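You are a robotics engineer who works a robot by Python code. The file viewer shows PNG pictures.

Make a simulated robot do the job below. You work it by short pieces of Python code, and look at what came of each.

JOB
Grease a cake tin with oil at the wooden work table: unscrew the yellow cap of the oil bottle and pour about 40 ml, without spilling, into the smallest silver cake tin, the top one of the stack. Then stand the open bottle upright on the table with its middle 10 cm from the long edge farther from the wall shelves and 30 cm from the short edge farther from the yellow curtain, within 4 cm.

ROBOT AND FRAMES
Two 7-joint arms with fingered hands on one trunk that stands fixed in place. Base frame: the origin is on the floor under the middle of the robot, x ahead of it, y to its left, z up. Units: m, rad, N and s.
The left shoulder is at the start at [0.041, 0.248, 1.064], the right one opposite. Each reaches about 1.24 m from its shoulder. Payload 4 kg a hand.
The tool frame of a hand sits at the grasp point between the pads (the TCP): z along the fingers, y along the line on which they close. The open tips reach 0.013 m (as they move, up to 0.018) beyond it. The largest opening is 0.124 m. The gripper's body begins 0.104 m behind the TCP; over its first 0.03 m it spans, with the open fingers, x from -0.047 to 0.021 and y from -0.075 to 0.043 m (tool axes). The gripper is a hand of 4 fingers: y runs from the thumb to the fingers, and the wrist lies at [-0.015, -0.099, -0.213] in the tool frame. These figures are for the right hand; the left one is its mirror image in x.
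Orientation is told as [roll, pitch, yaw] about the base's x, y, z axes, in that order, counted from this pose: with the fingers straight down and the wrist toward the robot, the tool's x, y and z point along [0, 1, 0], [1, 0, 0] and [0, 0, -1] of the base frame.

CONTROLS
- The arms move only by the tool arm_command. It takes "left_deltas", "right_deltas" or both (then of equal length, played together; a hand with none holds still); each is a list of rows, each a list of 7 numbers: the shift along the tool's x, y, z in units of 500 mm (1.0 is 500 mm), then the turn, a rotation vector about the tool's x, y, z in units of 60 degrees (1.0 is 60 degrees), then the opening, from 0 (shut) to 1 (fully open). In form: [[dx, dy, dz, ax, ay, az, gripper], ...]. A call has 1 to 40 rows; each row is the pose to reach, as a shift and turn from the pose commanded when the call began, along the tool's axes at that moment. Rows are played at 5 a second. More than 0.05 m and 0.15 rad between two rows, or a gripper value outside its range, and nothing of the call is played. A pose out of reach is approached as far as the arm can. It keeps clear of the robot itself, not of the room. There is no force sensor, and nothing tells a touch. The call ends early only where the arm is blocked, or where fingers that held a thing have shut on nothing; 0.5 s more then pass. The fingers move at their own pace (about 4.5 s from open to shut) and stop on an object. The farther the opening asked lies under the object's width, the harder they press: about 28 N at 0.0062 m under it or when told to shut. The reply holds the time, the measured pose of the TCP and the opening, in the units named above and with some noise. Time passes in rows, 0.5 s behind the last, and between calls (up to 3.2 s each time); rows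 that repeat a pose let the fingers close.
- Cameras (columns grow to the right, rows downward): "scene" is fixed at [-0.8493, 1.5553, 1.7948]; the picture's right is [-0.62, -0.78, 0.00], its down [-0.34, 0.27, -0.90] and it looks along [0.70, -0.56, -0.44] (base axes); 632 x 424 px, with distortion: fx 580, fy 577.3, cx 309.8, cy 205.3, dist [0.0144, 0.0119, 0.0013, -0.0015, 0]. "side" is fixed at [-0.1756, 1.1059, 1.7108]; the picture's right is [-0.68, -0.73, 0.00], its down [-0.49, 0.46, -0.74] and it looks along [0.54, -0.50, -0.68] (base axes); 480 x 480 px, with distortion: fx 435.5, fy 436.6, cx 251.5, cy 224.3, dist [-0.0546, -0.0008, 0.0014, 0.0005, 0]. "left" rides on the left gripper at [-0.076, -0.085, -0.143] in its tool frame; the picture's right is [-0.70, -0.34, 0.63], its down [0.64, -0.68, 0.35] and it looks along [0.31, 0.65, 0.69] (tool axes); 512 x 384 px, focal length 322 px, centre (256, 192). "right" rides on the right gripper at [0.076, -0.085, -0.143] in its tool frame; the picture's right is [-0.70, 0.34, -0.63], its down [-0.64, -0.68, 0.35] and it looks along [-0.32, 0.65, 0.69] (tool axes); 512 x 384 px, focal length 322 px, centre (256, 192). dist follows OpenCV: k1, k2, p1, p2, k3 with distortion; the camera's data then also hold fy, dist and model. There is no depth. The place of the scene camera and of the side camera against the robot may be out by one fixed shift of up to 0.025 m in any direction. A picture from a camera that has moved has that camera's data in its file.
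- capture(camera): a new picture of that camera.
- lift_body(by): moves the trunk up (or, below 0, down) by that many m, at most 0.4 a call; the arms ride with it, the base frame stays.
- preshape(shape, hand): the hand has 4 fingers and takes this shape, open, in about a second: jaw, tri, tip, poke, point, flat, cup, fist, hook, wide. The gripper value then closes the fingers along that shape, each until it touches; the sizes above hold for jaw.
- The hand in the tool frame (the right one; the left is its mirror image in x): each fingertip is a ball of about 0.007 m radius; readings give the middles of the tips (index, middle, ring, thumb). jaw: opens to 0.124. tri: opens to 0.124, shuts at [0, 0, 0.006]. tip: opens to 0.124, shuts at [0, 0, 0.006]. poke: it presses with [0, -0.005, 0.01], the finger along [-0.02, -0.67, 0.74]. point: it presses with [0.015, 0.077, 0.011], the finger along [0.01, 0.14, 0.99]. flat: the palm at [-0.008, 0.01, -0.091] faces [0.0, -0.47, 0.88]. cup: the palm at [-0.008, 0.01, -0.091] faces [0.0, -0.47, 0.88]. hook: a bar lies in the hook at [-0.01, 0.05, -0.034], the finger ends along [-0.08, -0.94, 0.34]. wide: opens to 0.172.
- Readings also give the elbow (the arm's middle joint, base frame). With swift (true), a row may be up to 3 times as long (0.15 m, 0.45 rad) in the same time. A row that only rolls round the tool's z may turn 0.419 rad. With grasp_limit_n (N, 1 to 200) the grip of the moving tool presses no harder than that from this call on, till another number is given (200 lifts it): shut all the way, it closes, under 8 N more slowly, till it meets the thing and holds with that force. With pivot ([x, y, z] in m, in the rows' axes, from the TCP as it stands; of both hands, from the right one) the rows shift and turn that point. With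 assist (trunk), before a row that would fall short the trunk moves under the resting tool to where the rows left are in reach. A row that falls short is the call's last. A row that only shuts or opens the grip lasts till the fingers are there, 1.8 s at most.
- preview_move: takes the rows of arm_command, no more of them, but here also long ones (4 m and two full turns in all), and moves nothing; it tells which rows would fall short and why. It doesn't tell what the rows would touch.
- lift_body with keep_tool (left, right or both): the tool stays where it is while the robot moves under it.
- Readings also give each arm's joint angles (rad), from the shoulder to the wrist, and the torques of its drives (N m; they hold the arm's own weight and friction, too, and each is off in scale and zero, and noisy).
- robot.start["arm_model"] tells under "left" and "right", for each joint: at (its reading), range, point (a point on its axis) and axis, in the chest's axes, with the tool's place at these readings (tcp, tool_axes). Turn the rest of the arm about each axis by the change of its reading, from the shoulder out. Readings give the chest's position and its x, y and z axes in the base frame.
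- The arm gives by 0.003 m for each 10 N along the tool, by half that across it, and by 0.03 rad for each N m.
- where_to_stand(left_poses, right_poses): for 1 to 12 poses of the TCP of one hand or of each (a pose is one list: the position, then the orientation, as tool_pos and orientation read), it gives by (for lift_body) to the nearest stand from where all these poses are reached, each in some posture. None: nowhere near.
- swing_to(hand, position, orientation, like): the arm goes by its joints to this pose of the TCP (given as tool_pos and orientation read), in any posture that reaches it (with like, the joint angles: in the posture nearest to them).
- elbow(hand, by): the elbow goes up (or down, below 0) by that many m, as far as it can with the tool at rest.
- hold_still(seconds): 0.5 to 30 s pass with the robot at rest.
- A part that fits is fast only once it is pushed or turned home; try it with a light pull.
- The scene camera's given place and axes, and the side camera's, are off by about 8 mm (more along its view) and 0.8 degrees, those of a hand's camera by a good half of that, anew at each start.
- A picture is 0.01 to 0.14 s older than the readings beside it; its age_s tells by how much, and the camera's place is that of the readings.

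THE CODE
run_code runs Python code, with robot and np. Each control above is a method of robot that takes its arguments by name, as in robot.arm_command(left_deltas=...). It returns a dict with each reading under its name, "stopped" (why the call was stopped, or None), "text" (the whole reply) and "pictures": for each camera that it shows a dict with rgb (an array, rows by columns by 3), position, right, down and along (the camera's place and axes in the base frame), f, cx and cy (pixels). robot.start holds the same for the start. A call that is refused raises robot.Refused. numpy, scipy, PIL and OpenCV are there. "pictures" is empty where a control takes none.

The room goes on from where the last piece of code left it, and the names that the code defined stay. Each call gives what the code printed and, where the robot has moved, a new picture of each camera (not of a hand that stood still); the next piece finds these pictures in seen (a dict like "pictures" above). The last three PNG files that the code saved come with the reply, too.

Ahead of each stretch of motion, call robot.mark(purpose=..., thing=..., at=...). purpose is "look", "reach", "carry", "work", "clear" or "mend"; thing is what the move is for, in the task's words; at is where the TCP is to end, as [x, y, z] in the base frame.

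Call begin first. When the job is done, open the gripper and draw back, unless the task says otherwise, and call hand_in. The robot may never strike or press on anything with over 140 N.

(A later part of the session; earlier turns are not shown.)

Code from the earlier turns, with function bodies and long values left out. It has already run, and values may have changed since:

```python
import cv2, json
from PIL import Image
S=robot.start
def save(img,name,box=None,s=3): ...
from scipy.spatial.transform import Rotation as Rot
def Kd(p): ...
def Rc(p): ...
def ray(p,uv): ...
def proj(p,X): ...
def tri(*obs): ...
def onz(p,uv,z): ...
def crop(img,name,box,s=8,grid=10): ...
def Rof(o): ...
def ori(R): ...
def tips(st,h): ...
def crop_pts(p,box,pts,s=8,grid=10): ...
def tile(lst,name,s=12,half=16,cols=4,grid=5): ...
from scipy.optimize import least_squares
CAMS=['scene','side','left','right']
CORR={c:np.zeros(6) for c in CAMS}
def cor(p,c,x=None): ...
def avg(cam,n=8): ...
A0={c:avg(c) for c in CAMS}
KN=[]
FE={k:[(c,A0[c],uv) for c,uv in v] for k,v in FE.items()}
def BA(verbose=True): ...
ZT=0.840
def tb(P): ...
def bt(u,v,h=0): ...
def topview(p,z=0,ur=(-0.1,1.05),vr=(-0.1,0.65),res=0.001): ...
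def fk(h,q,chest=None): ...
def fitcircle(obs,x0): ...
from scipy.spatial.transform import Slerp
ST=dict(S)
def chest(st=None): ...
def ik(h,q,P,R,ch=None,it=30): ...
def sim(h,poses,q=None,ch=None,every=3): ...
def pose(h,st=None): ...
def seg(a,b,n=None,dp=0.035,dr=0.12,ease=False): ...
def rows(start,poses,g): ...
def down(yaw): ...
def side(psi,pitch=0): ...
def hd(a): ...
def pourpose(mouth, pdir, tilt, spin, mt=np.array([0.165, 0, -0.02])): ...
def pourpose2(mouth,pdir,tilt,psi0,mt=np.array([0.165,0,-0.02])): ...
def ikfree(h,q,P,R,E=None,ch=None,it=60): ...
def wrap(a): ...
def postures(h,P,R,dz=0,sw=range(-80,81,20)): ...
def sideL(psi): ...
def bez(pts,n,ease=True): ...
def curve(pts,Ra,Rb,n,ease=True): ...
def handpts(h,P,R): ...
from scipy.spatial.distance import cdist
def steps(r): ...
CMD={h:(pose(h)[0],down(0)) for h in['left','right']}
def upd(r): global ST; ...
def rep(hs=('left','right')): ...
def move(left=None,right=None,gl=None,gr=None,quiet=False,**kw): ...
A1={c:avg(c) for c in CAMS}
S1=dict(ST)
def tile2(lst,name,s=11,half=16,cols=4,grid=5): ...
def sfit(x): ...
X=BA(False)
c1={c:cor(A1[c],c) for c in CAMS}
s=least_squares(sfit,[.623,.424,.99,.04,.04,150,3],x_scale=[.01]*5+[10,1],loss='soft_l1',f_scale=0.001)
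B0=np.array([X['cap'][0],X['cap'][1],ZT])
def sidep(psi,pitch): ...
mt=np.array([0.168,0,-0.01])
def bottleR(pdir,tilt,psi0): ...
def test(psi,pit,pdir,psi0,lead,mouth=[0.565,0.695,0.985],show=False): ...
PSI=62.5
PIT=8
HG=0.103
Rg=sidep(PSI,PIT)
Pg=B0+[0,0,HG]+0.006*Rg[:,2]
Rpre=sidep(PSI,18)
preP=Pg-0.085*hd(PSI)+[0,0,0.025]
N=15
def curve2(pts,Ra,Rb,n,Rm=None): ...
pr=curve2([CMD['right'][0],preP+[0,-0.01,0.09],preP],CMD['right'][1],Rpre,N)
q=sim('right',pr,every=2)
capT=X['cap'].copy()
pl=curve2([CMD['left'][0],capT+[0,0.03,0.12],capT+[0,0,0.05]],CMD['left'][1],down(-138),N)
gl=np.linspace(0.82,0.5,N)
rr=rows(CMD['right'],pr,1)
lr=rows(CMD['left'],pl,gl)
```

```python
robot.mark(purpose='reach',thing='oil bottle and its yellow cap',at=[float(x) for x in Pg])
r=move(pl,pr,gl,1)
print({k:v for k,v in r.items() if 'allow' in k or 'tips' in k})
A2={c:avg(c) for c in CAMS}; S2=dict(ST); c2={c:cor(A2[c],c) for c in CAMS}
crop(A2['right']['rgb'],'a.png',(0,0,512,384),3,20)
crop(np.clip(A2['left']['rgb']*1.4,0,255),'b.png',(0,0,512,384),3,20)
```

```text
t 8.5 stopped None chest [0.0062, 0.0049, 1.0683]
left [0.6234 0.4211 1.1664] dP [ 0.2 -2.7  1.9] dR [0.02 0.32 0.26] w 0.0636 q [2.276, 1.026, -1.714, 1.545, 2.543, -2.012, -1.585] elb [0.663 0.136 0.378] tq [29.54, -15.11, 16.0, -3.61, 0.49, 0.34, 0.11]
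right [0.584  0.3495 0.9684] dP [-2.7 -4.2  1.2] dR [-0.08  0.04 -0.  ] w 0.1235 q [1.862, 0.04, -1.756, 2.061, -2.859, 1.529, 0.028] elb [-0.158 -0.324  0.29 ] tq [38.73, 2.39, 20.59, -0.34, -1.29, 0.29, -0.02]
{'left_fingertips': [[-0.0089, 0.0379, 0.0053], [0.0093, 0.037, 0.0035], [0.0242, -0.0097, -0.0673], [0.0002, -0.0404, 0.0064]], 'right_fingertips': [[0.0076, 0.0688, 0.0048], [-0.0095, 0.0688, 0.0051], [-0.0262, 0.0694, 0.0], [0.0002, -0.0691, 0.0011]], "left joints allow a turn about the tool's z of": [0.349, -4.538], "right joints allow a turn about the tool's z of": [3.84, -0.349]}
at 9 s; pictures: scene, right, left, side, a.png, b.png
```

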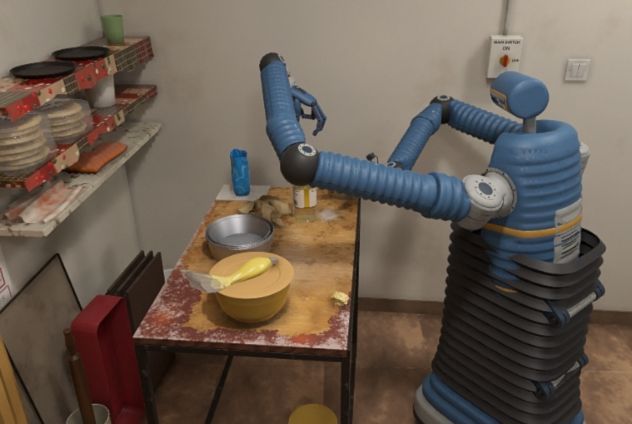

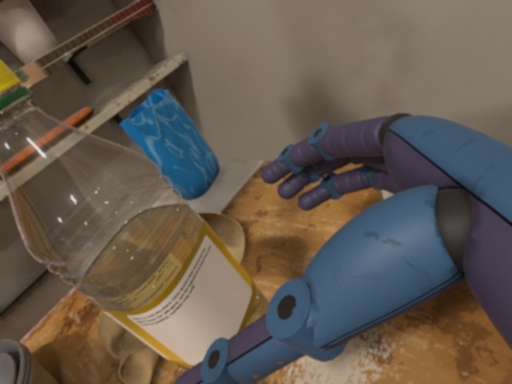

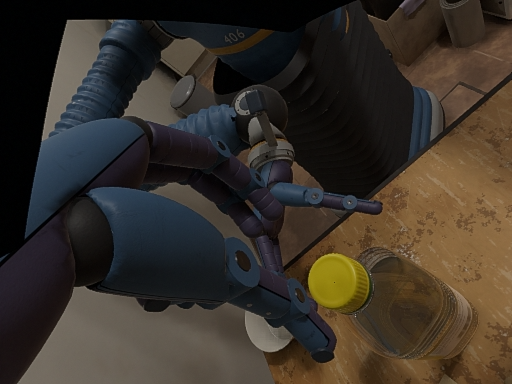

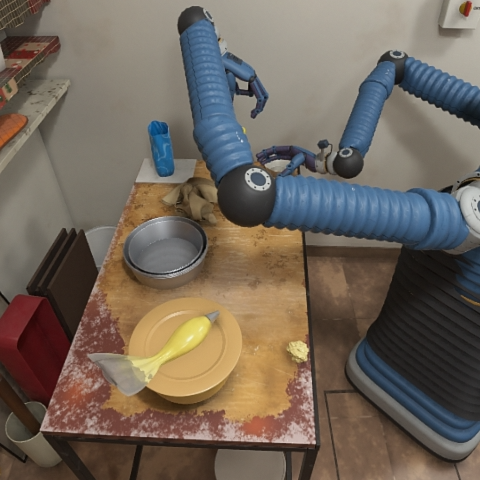

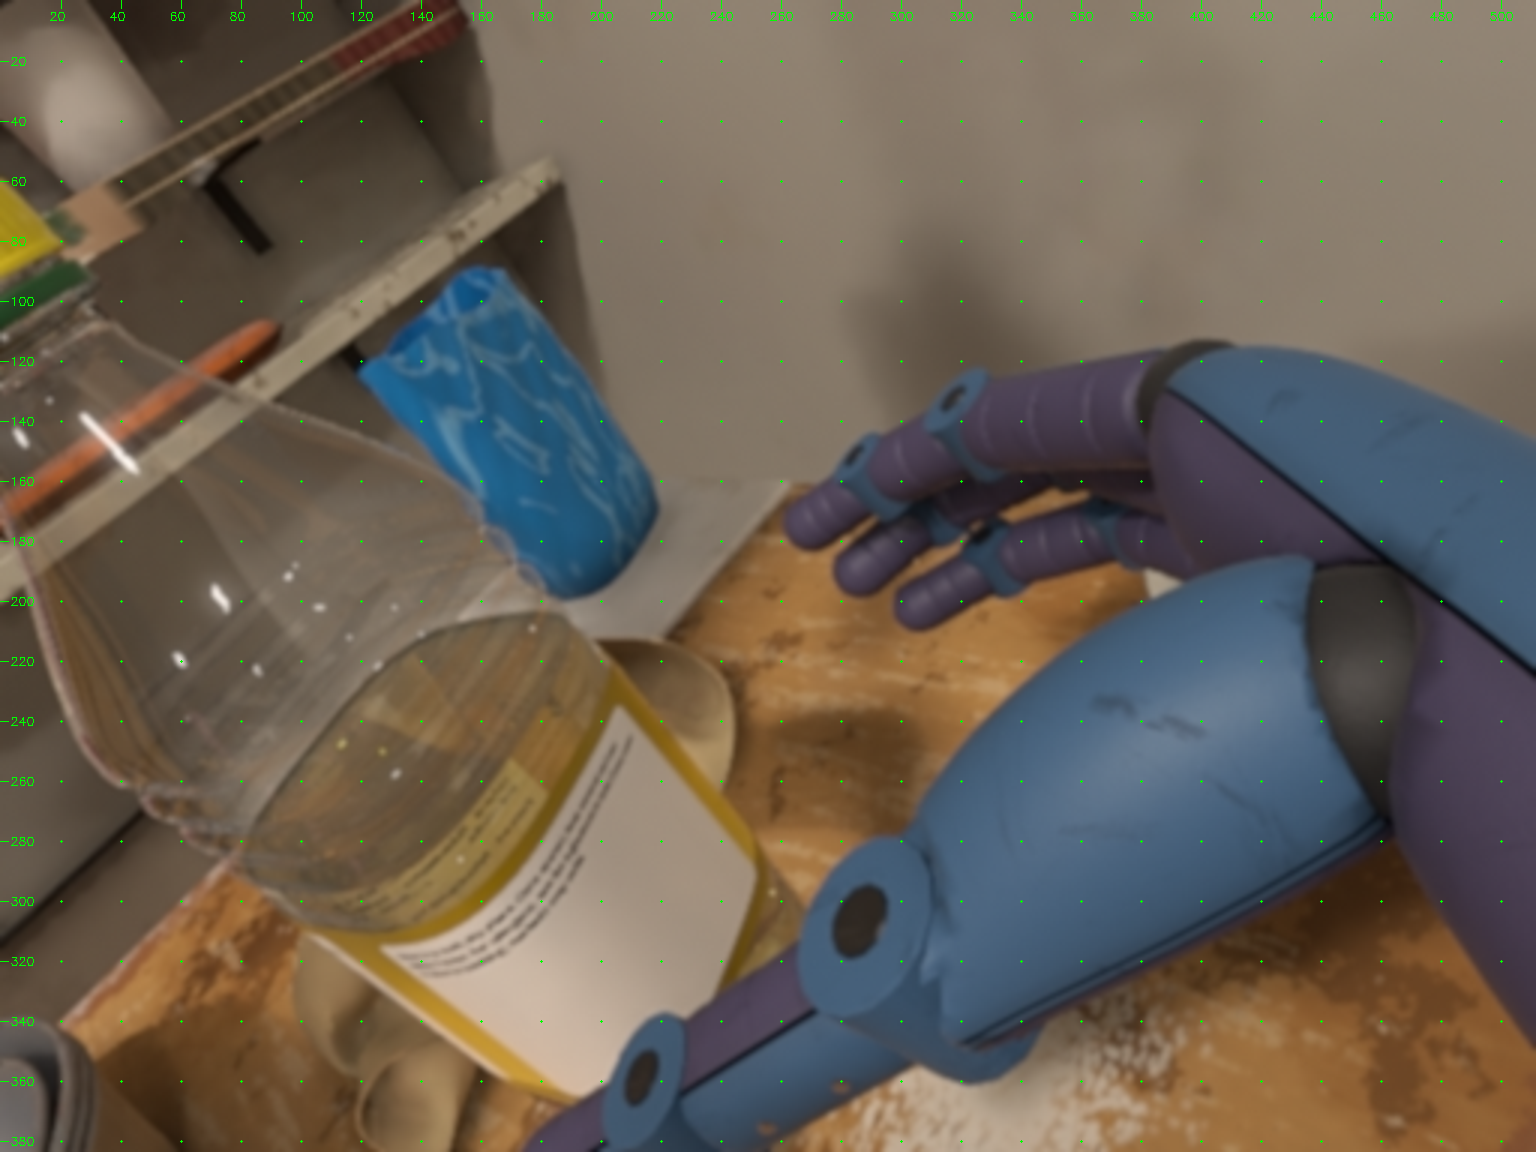

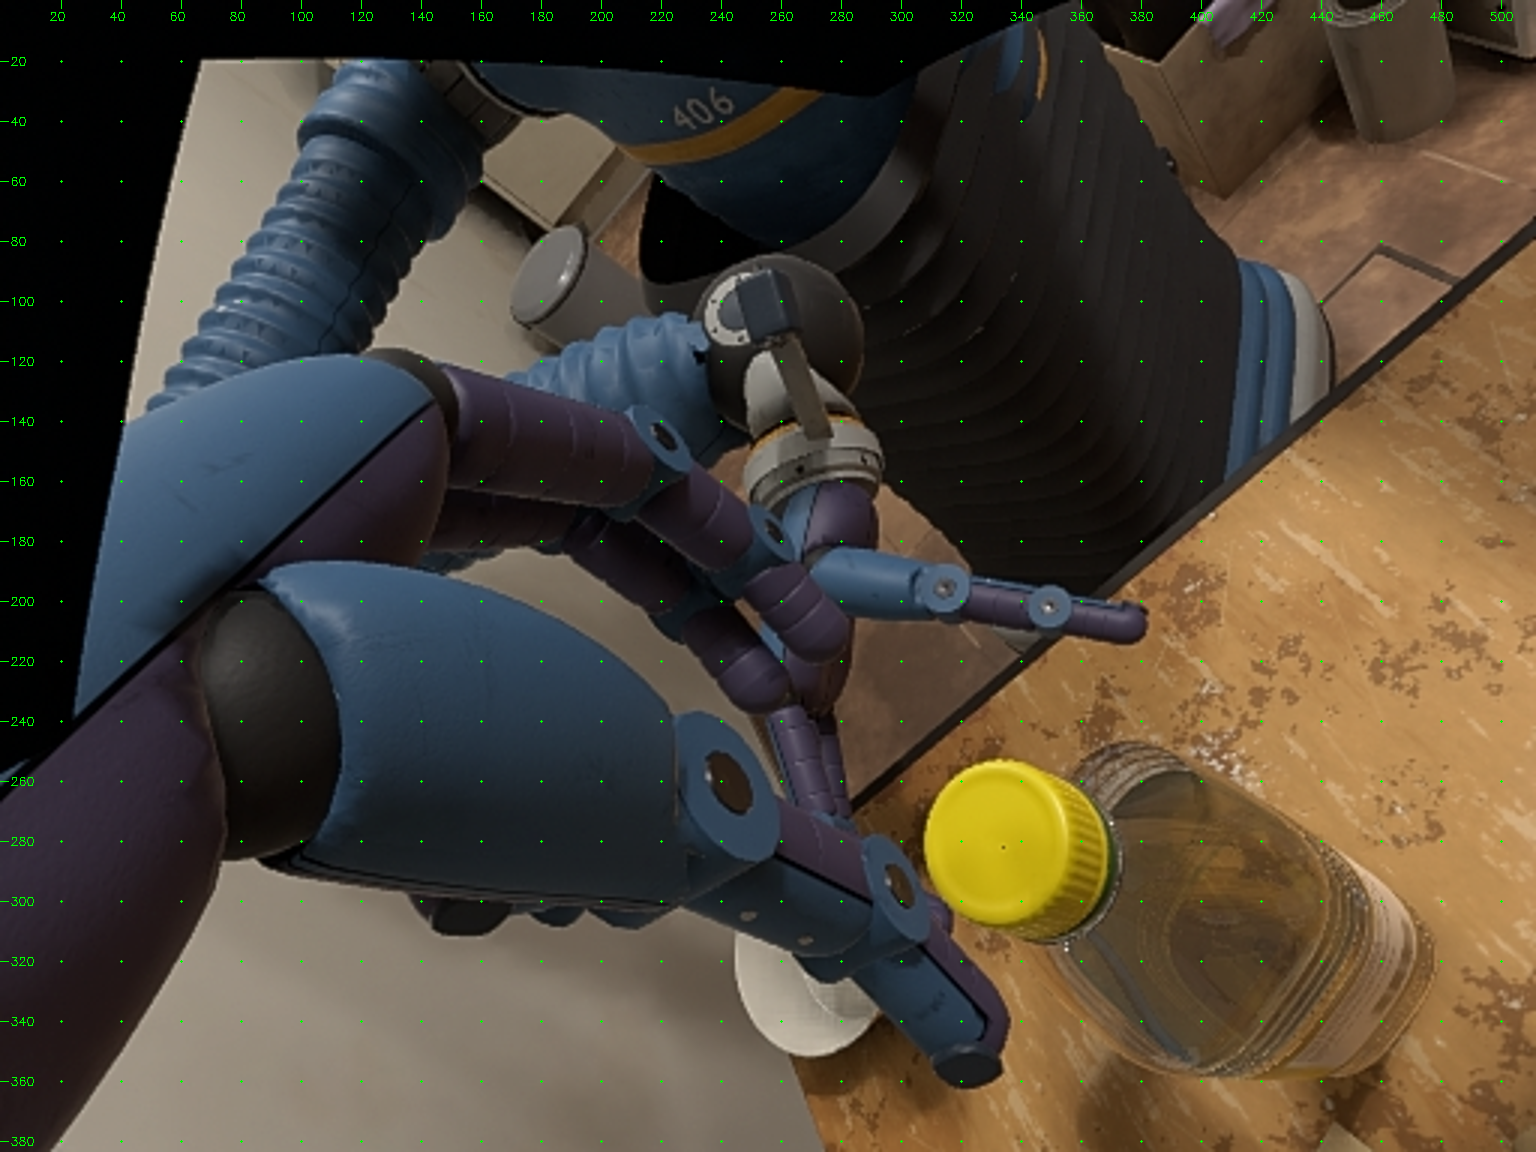

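```python
FE['cap']+=[('left',A2['left'],(333.9,281.7))]
T2=np.vstack([tips(S2,'left'),tips(S2,'right')])
KN.append(('left',A2['left'],(376.2,208.3),T2[7],1.5))
FE['pap2']+=[('right',A2['right'],(263.5,160.3))]
X=BA(False); c1={c:cor(A1[c],c) for c in CAMS}; c2={c:cor(A2[c],c) for c in CAMS}
print({c:CORR[c].round(4).tolist() for c in CAMS},X['cap'])
for c,p,uv in FE['cap']: print(c,(proj(cor(p,c),X['cap'])-uv).round(1))
B0=np.array([X['cap'][0],X['cap'][1],ZT])
def rect(p,Pb,Rb,res=0.00025,hr=(0.0,0.29),w=0.07,gain=1.0):
    ax=Rb[:,0]; d=Pb-p['position']; d-=ax*(d@ax); d/=np.linalg.norm(d); rt=np.cross(d,ax)
    hs=np.arange(hr[1],hr[0],-res); ws=np.arange(-w,w,res)
    G=Pb+hs[:,None,None]*ax+ws[None,:,None]*rt
    uv=proj(p,G.reshape(-1,3)).reshape(len(hs),len(ws),2).astype(np.float32)
    im=np.clip(cv2.remap(p['rgb'],uv[...,0],uv[...,1],cv2.INTER_CUBIC)*gain,0,255).astype(np.uint8)
    for h in np.arange(np.ceil(hr[0]*100)/100,hr[1],.01):
        y=int((hr[1]-h)/res); cv2.putText(im,'%d'%round(h*1000),(2,y+4),0,0.4,(0,255,0),1)
        for x in np.arange(-.05,.051,.01): cv2.circle(im,(int((x+w)/res),y),2 if abs(x)<1e-6 else 1,(0,255,0),-1)
    return im
Rb0=side(62.5)
Image.fromarray(np.hstack([rect(c2['right'],B0,Rb0,gain=1.3),rect(c2['scene'],B0,Rb0,gain=1.3),rect(c1['scene'],B0,Rb0,gain=1.3)])).save('a.png')
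print(Rb0.T@(c2['right']['position']-B0))
crop(np.clip(A2['right']['rgb']*1.4,0,255),'b.png',(0,50,220,330),5.5,10)
```

```text
{'scene': [-0.0042, -0.0059, 0.0031, 0.0017, 0.0017, -0.0152], 'side': [-0.0061, -0.0097, 0.004, -0.0042, 0.0017, 0.0027], 'left': [-0.0063, 0.0001, 0.0024, -0.0003, 0.0041, 0.008], 'right': [-0.0026, 0.003, -0.0022, 0.0015, -0.0025, 0.0023]} [0.62345609 0.42453444 1.11411699]
left [0.7 0.3]
right [-0.  -0.4]
side [-0.3  0.5]
scene [-0.2  0.3]
left [-0.5  0. ]
[ 0.24538172 -0.09005202 -0.19203867]
at 9 s; pictures: a.png, b.png
```

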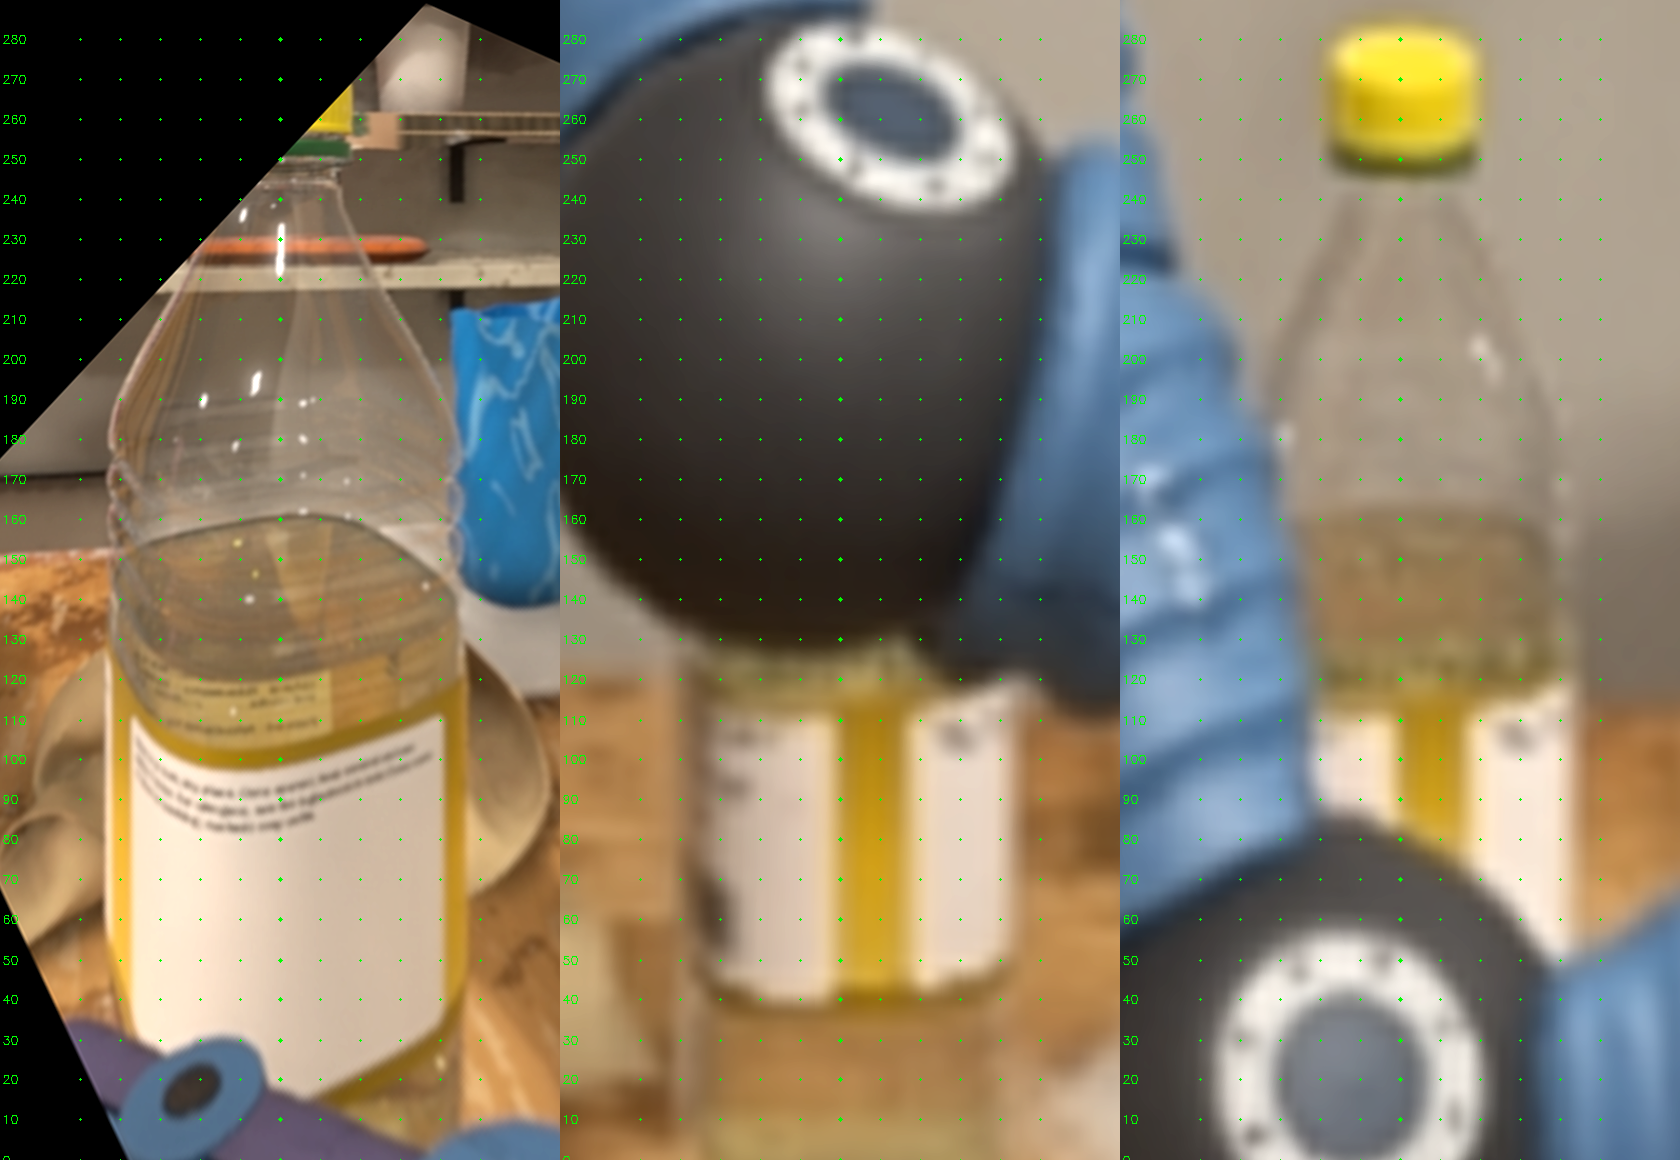

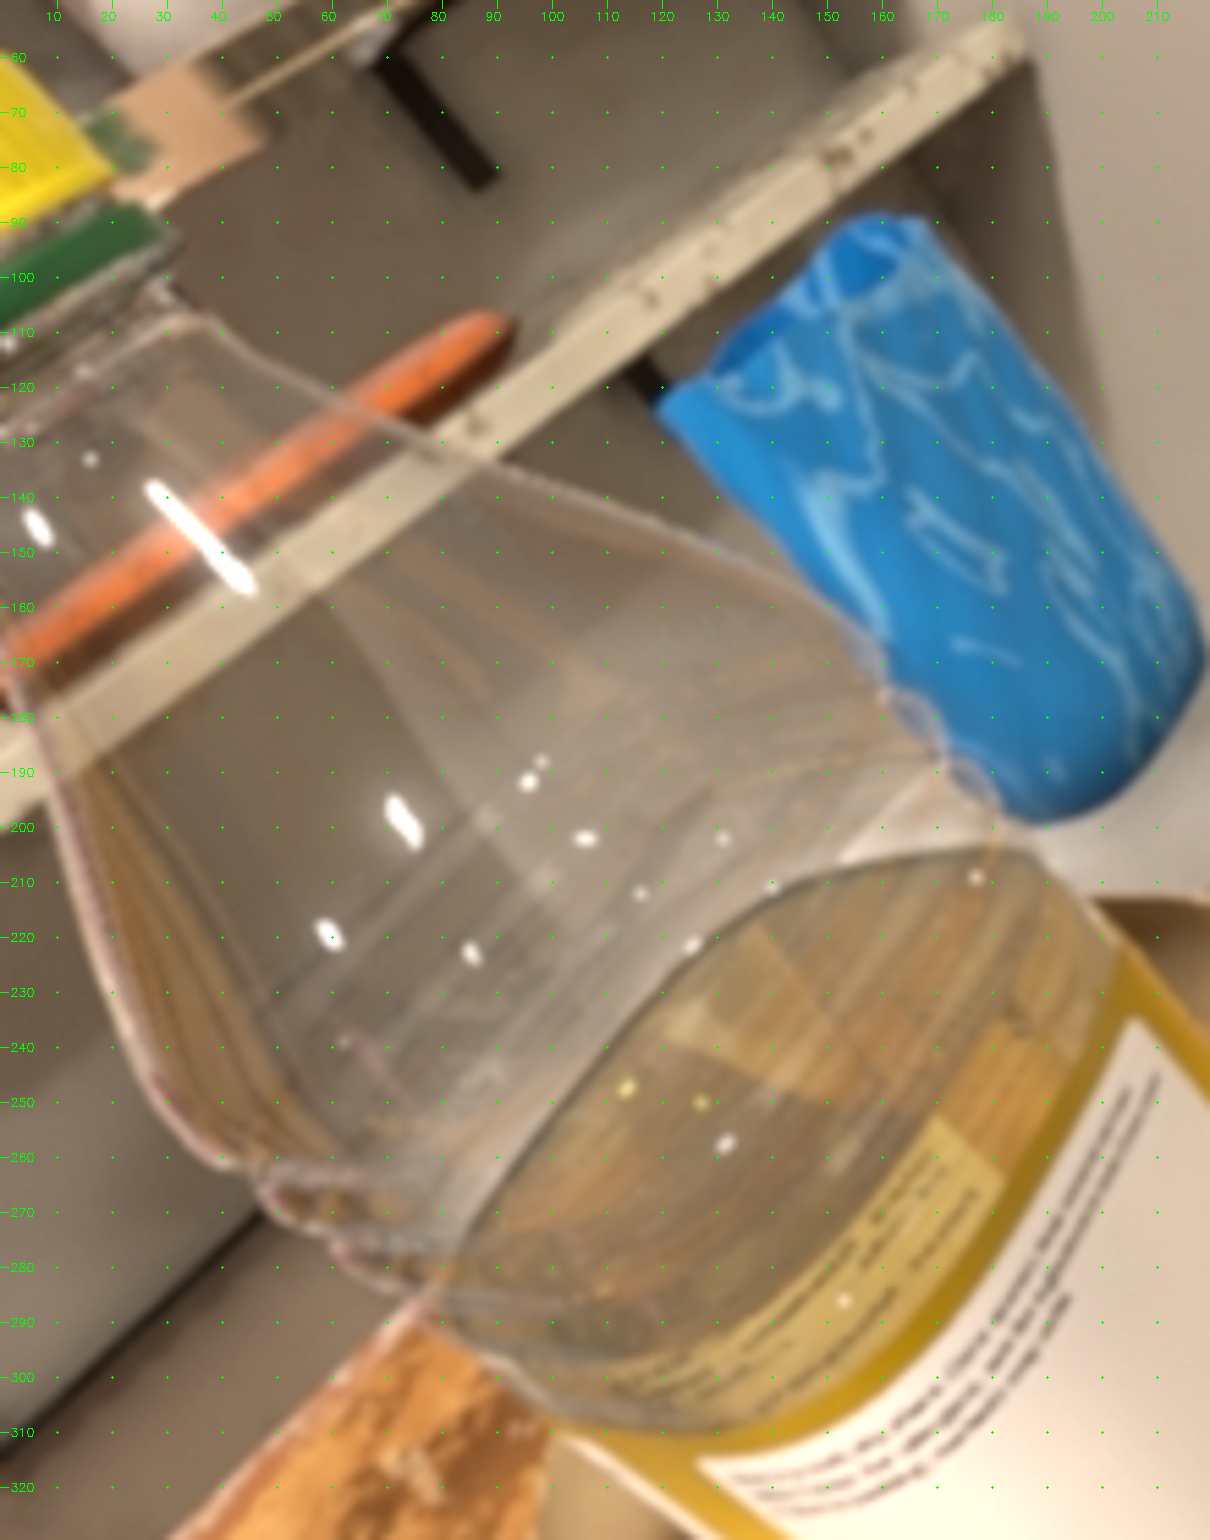

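```python
Mx=np.diag([-1,1,1.])
ms=[];ts=[]
for st,A in[(S,A0),(S1,A1),(S2,A2)]:
    for h in['left','right']:
        P,R=pose(h,st); m=Rc(A[h])@R; t=R.T@(A[h]['position']-P)
        if h=='left': m=Mx@m@Mx; t=Mx@t
        ms.append(m);ts.append(t)
Uu,_,Vt=np.linalg.svd(np.mean(ms,0)); MR=Uu@Vt; print(np.mean(ts,0),np.std(ts,0))
MT=np.array([0.0763,-0.0847,-0.1427])
MOUNT={'right':(MT,MR),'left':(Mx@MT,Mx@MR@Mx)}
def camtool(h,p):
    t,m=MOUNT[h]; R=Rc(p).T@m; Uu,_,Vt=np.linalg.svd(R); R=Uu@Vt
    return np.array(p['position'])-R@t,R
def sync(h,p=None,do=True):
    p=p or robot.capture(camera=h)['pictures'][h]
    P,R=camtool(h,p); print(h,'true-cmd',((P-CMD[h][0])*1000).round(1),np.degrees(Rot.from_matrix(R@CMD[h][1].T).as_rotvec()).round(2))
    if do: CMD[h]=(P,R)
sync('left',A2['left']);sync('right',A2['right'])
Pg=B0+[0,0,HG]+0.005*Rg[:,2]
pr=curve2([CMD['right'][0],Pg],CMD['right'][1],Rg,7)
g=[1,1,1,0.98,0.94,0.88,0.8]
robot.mark(purpose='reach',thing='oil bottle',at=[float(x) for x in Pg])
r=move(None,pr+[pr[-1]]*2,None,g+[0.62,0.0])
print(r['right_fingertips'])
A3={c:avg(c) for c in CAMS}; S3=dict(ST); c3={c:cor(A3[c],c) for c in CAMS}
sync('right',A3['right'],False); sync('left',A3['left'],False)
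crop(A3['right']['rgb'],'a.png',(0,0,512,384),3,20)
Image.fromarray(crop_pts(c3['left'],(280,180,512,384),[X['cap']],6)).save('b.png')
```

```text
[ 0.07698994 -0.08428975 -0.1411271 ] [0.00067639 0.00130407 0.00078648]
left true-cmd [ 1.4 -2.4  0.5] [-0.02  0.31  0.31]
right true-cmd [-1.6 -1.2  1.2] [-0.12  0.02 -0.09]
t 12.0 stopped None chest [0.0065, 0.0057, 1.069]
left [0.6233 0.421  1.1665] dP [-1.4 -0.4  1.5] dR [ 0.03  0.02 -0.05] w 0.0636 q [2.288, 1.025, -1.733, 1.545, 2.546, -2.005, -1.592] elb [0.664 0.134 0.38 ] tq [29.96, -15.08, 15.46, -3.68, 0.45, 0.27, 0.04]
right [0.6223 0.4259 0.9442] dP [-3.4 -3.   1.9] dR [-0.08  0.11  0.17] w 0.0872 q [2.121, -0.215, -2.073, 1.843, -2.861, 1.382, 0.553] elb [-0.035 -0.27   0.403] tq [36.94, 9.32, 15.22, -7.8, -0.45, 0.58, -0.27]
[[0.0081, 0.05, 0.0046], [-0.009, 0.0483, 0.0057], [-0.026, 0.0491, 0.0008], [0.0003, -0.0492, 0.0051]]
right true-cmd [-2.5  0.1  0.9] [-0.06  0.13  0.2 ]
left true-cmd [-0.1 -0.1  0.1] [0.   0.   0.01]
at 12 s; pictures: scene, right, side, a.png, b.png
```

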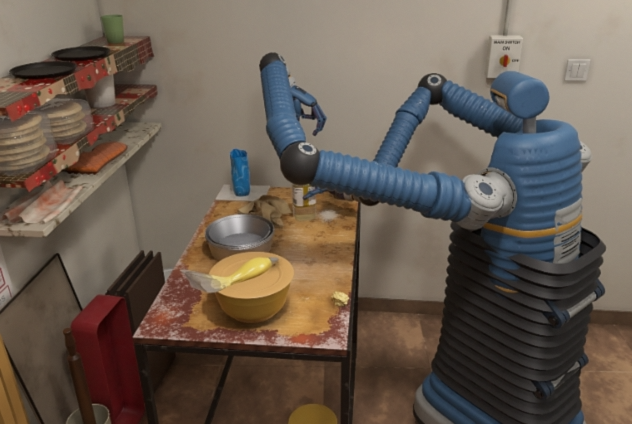

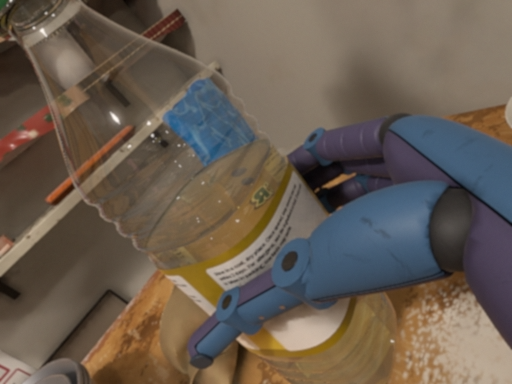

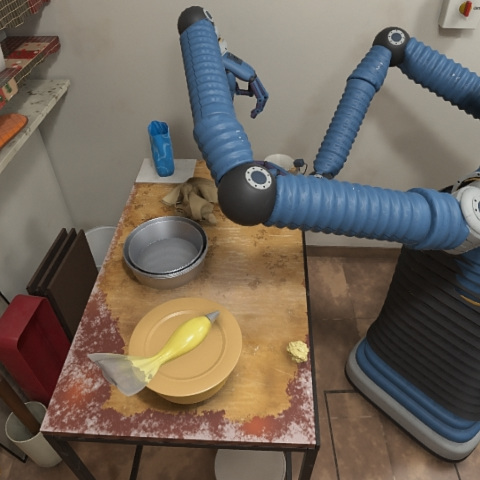

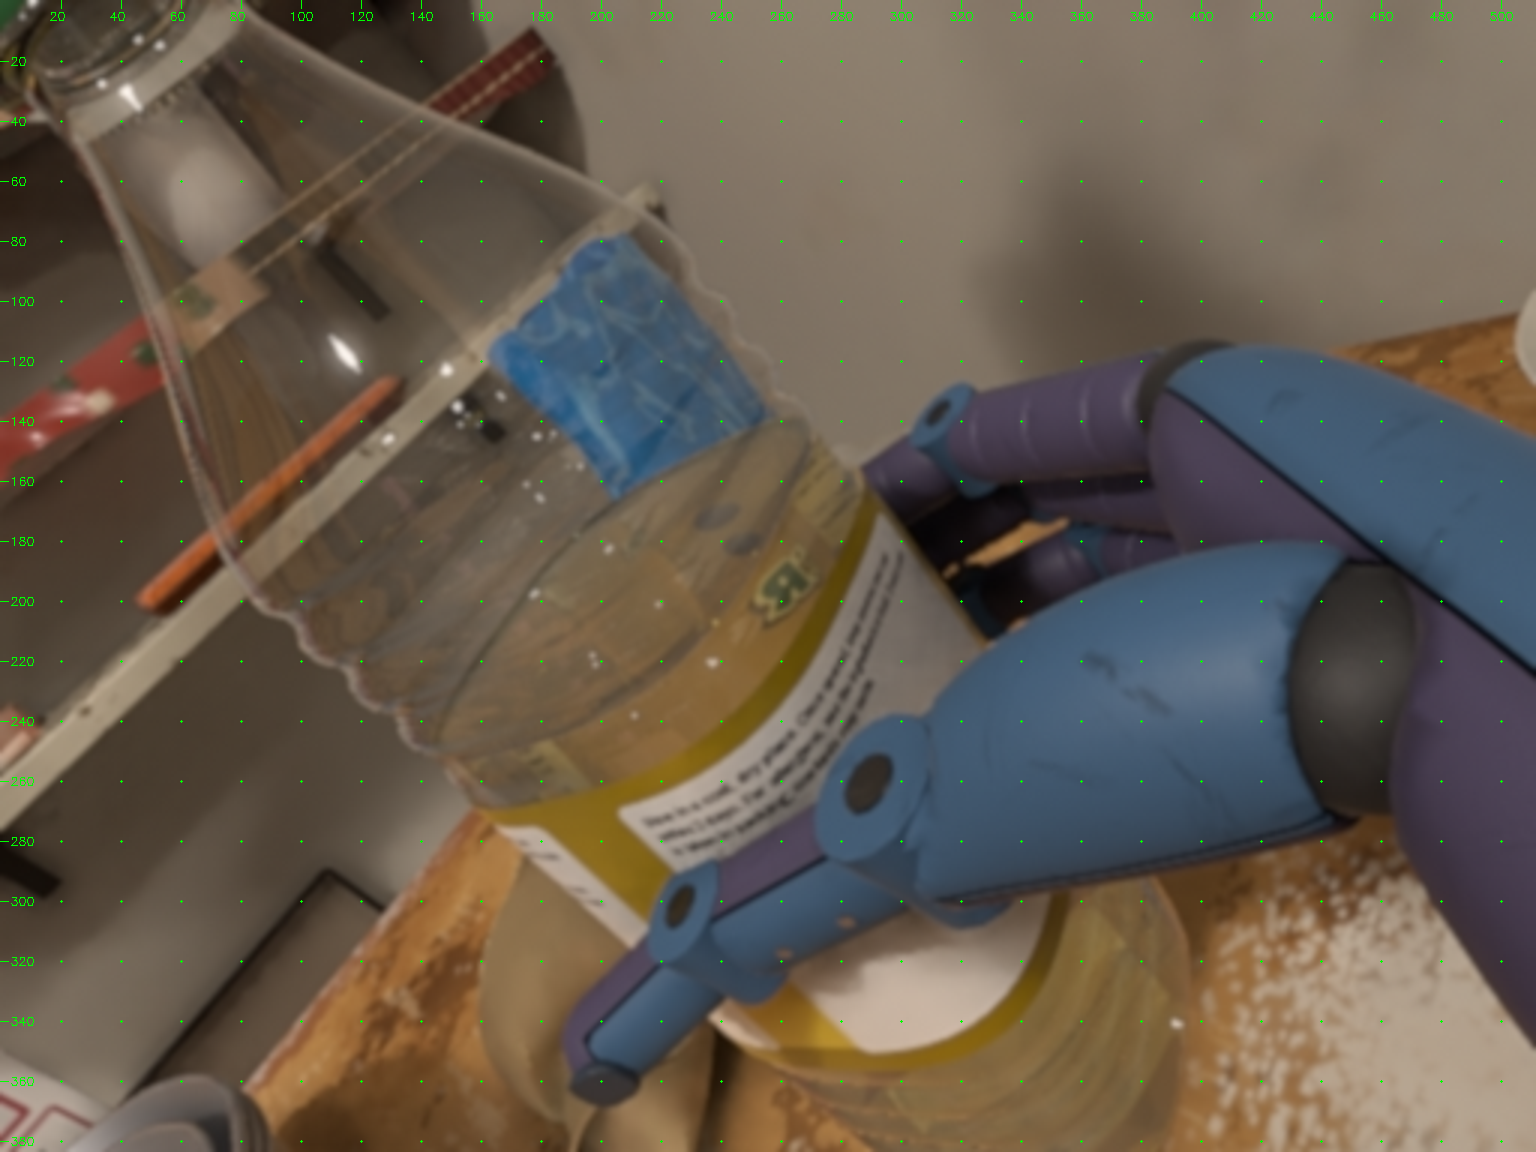

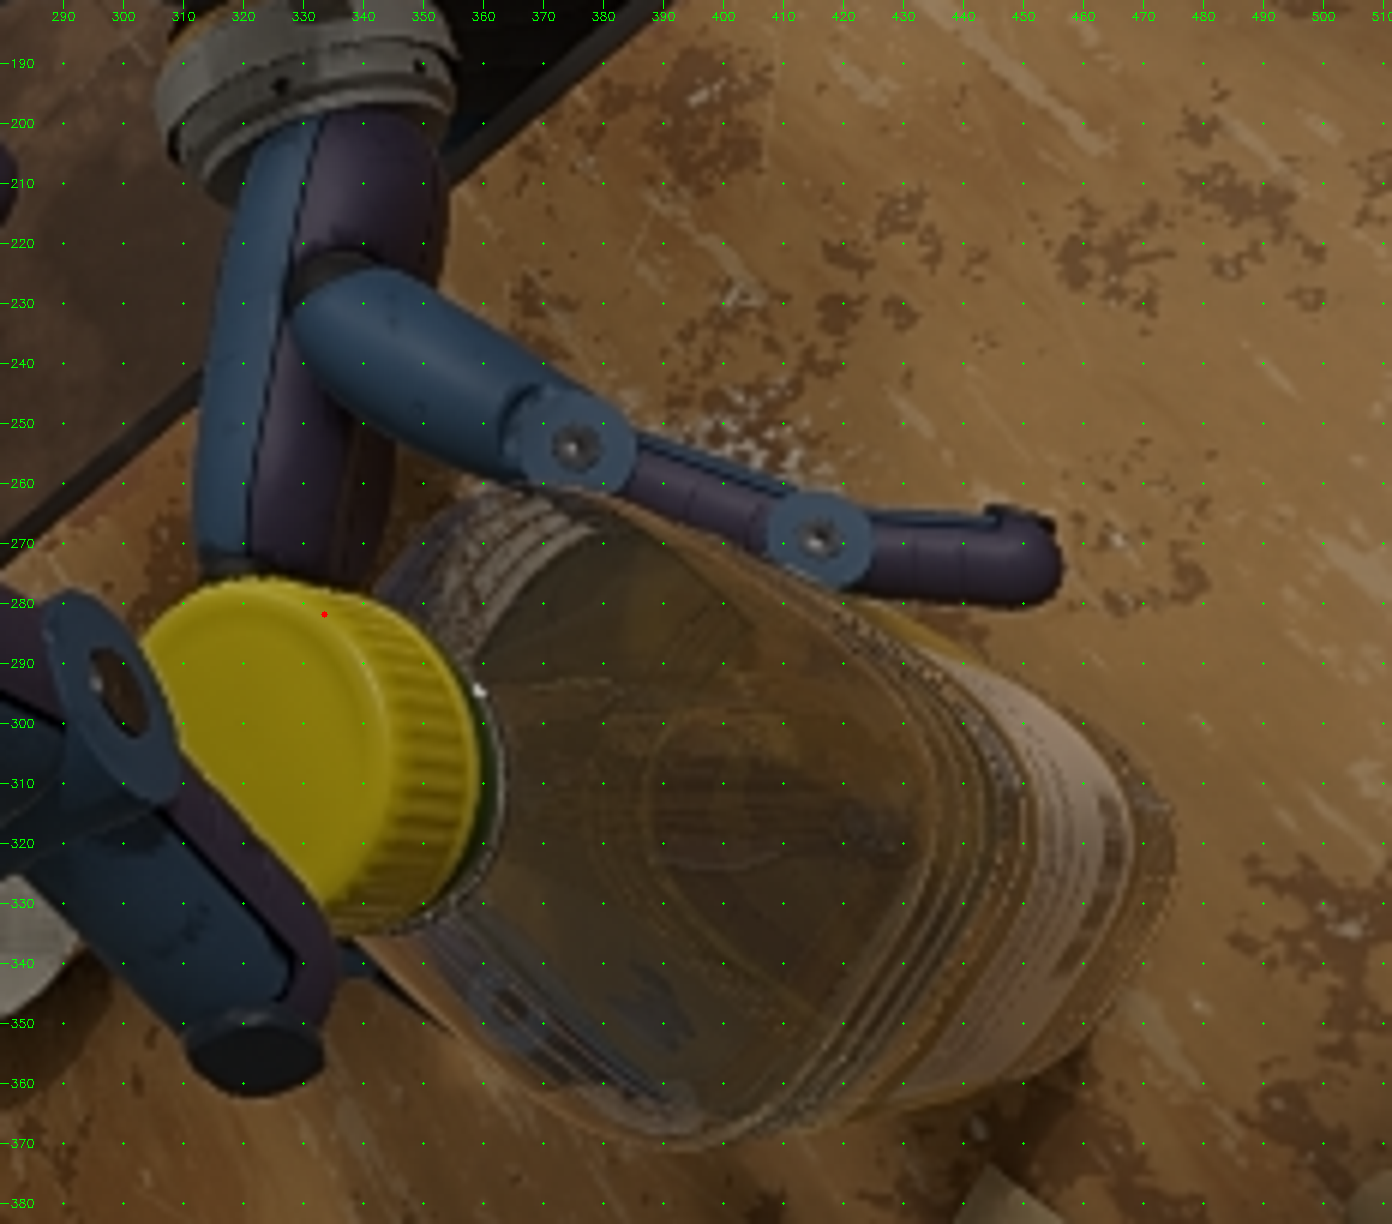

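```python
PROF=np.array([[0,0.030,3],[0.004,0.036,3],[0.012,0.0395,3],[0.02,0.040,3],[0.180,0.040,3],[0.190,0.0385,2.9],[0.200,0.035,2.7],[0.210,0.030,2.45],[0.220,0.0245,2.25],[0.230,0.019,2.1],[0.240,0.0145,2],[0.245,0.0135,2],[0.272,0.0135,2]])
def ring(h,n=90,off=0):
    a=np.interp(h,PROF[:,0],PROF[:,1])+off; e=np.interp(h,PROF[:,0],PROF[:,2]); t=np.linspace(0,2*np.pi,n,endpoint=False)
    r=a/(np.abs(np.cos(t))**e+np.abs(np.sin(t))**e)**(1/e); return np.c_[np.full(n,h),r*np.cos(t),r*np.sin(t)]
def sdf(Q,off=0):
    a=np.interp(Q[...,0],PROF[:,0],PROF[:,1])+off; e=np.interp(Q[...,0],PROF[:,0],PROF[:,2])
    return np.maximum((np.abs(Q[...,1])**e+np.abs(Q[...,2])**e)**(1/e)-a,np.maximum(-Q[...,0],Q[...,0]-0.272))
def hit(p,uv,Pb,Rb):
    o,v=ray(p,uv); t=np.linspace(0,1.2*np.linalg.norm(Pb-o)+.1,8000); Q=(o+t[:,None]*v-Pb)@Rb; d=sdf(Q)
    i=np.argmax(d<0) if (d<0).any() else np.argmin(d); return Q[i]
def sil(p,uv,Pb,Rb):
    o,v=ray(p,uv); t0=(Pb+0.13*Rb[:,0]-o)@v; t=np.linspace(max(0,t0-.2),t0+.2,800); return sdf((o+t[:,None]*v-Pb)@Rb).min()
LF=[hit(c2['right'],uv,B0,Rb0) for uv in[(126,316),(205.5,234.5),(251.5,290)]]; print(np.round(LF,4))
print(np.round([hit(c1['left'],uv,B0,Rb0) for uv in[(440.5,210),(449.5,196),(452,225.5),(459.3,212.5)]],4))
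def overlay(p,Pb,Rb,box,s,hs=(0.004,0.06,0.13,0.18,0.2,0.22,0.24,0.272),gain=1.3,extra=None):
    im=crop(np.clip(p['rgb']*gain,0,255),None,box,s,20)
    for h in hs:
        for uv in proj(p,Pb+ring(h)@Rb.T):
            if np.abs(uv).max()<5000: cv2.circle(im,(int((uv[0]-box[0]+.5)*s),int((uv[1]-box[1]+.5)*s)),1,(255,0,0),-1)
    if extra is not None:
        for uv in np.atleast_2d(proj(p,extra)):
            if np.abs(uv).max()<5000: cv2.circle(im,(int((uv[0]-box[0]+.5)*s),int((uv[1]-box[1]+.5)*s)),1,(0,255,255),-1)
    return im
silR=[(24,50),(42,90),(55,130),(70,175),(158,267),(240,343),(100,14),(140,35),(200,60),(226,80),(287,155),(320,203),(394,320)]
silL=[(400,271),(430,283.5),(475,318),(362,354),(392,371),(440,364),(372,261)]
def fitb(x,ret=False):
    Pb=x[:3];Rb=Rot.from_rotvec(x[3:]).as_matrix()@Rb0
    if ret: return Pb,Rb
    r=[sil(c3['right'],uv,Pb,Rb)/.001 for uv in silR]+[sil(c3['left'],uv,Pb,Rb)/.0015 for uv in silL]
    r+=list((proj(c3['left'],Pb+Rb@[.274,0,0])-(319,303.5))/1.5)
    r+=list((proj(c3['right'],Pb+Rb@LF[0])-(205.5,269))/3)+list((proj(c3['right'],Pb+Rb@LF[1])-(292,170))/3)
    return r
s=least_squares(fitb,np.r_[B0,0,0,0],diff_step=None,x_scale=[.01]*3+[.1]*3); Pb,Rb=fitb(s.x,True)
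print('base shift',Rb0.T@(Pb-B0),'rot deg',np.degrees(Rb0.T@s.x[3:]),np.round(s.fun,1))
Pt,Rt=camtool('right',A3['right']); print('centre in tool',Rt.T@(Pb+Rb@[HG,0,0]-Pt),'axis',Rt.T@Rb[:,0])
print('tips sdf',sdf((Pt+np.array(ST['right_fingertips'])@Rt.T-Pb)@Rb))
Image.fromarray(overlay(c3['right'],Pb,Rb,(0,0,512,384),3)).save('a.png')
Image.fromarray(overlay(c3['left'],Pb,Rb,(280,180,512,384),5)).save('b.png')
Image.fromarray(np.hstack([overlay(c2['scene'],B0,Rb0,(280,170,340,230),12),overlay(c3['scene'],Pb,Rb,(280,170,340,230),12)])).save('c.png')
```

```text
[[ 0.1253 -0.0399 -0.0066]
 [ 0.127   0.0216 -0.0378]
 [ 0.0603  0.0214 -0.0378]]
[[ 0.1301 -0.0397  0.0108]
 [ 0.1284 -0.0398 -0.0095]
 [ 0.0631 -0.0397  0.0106]
 [ 0.0651 -0.0398 -0.0091]]
base shift [ 2.95643597e-05  3.34700639e-03 -3.71865853e-04] rot deg [ 6.02032542 -0.47128114  2.52826985] [ 1.6  0.2 -0.9 -1.1 -0.6  0.6 -0.2 -1.3 -0.9 -1.1  0.6 -0.3  1.4 -1.1
 -0.9 -0.  -2.5 -0.7  0.2 -0.6  2.9  0.2  1.6  2.   0.5 -0.6]
centre in tool [-0.00070414  0.01010511 -0.00307901] axis [ 0.9905288   0.04213738 -0.13067956]
tips sdf [ 0.00024179 -0.00085848 -0.00010537  0.01838662]
at 12 s; pictures: a.png, b.png, c.png
```

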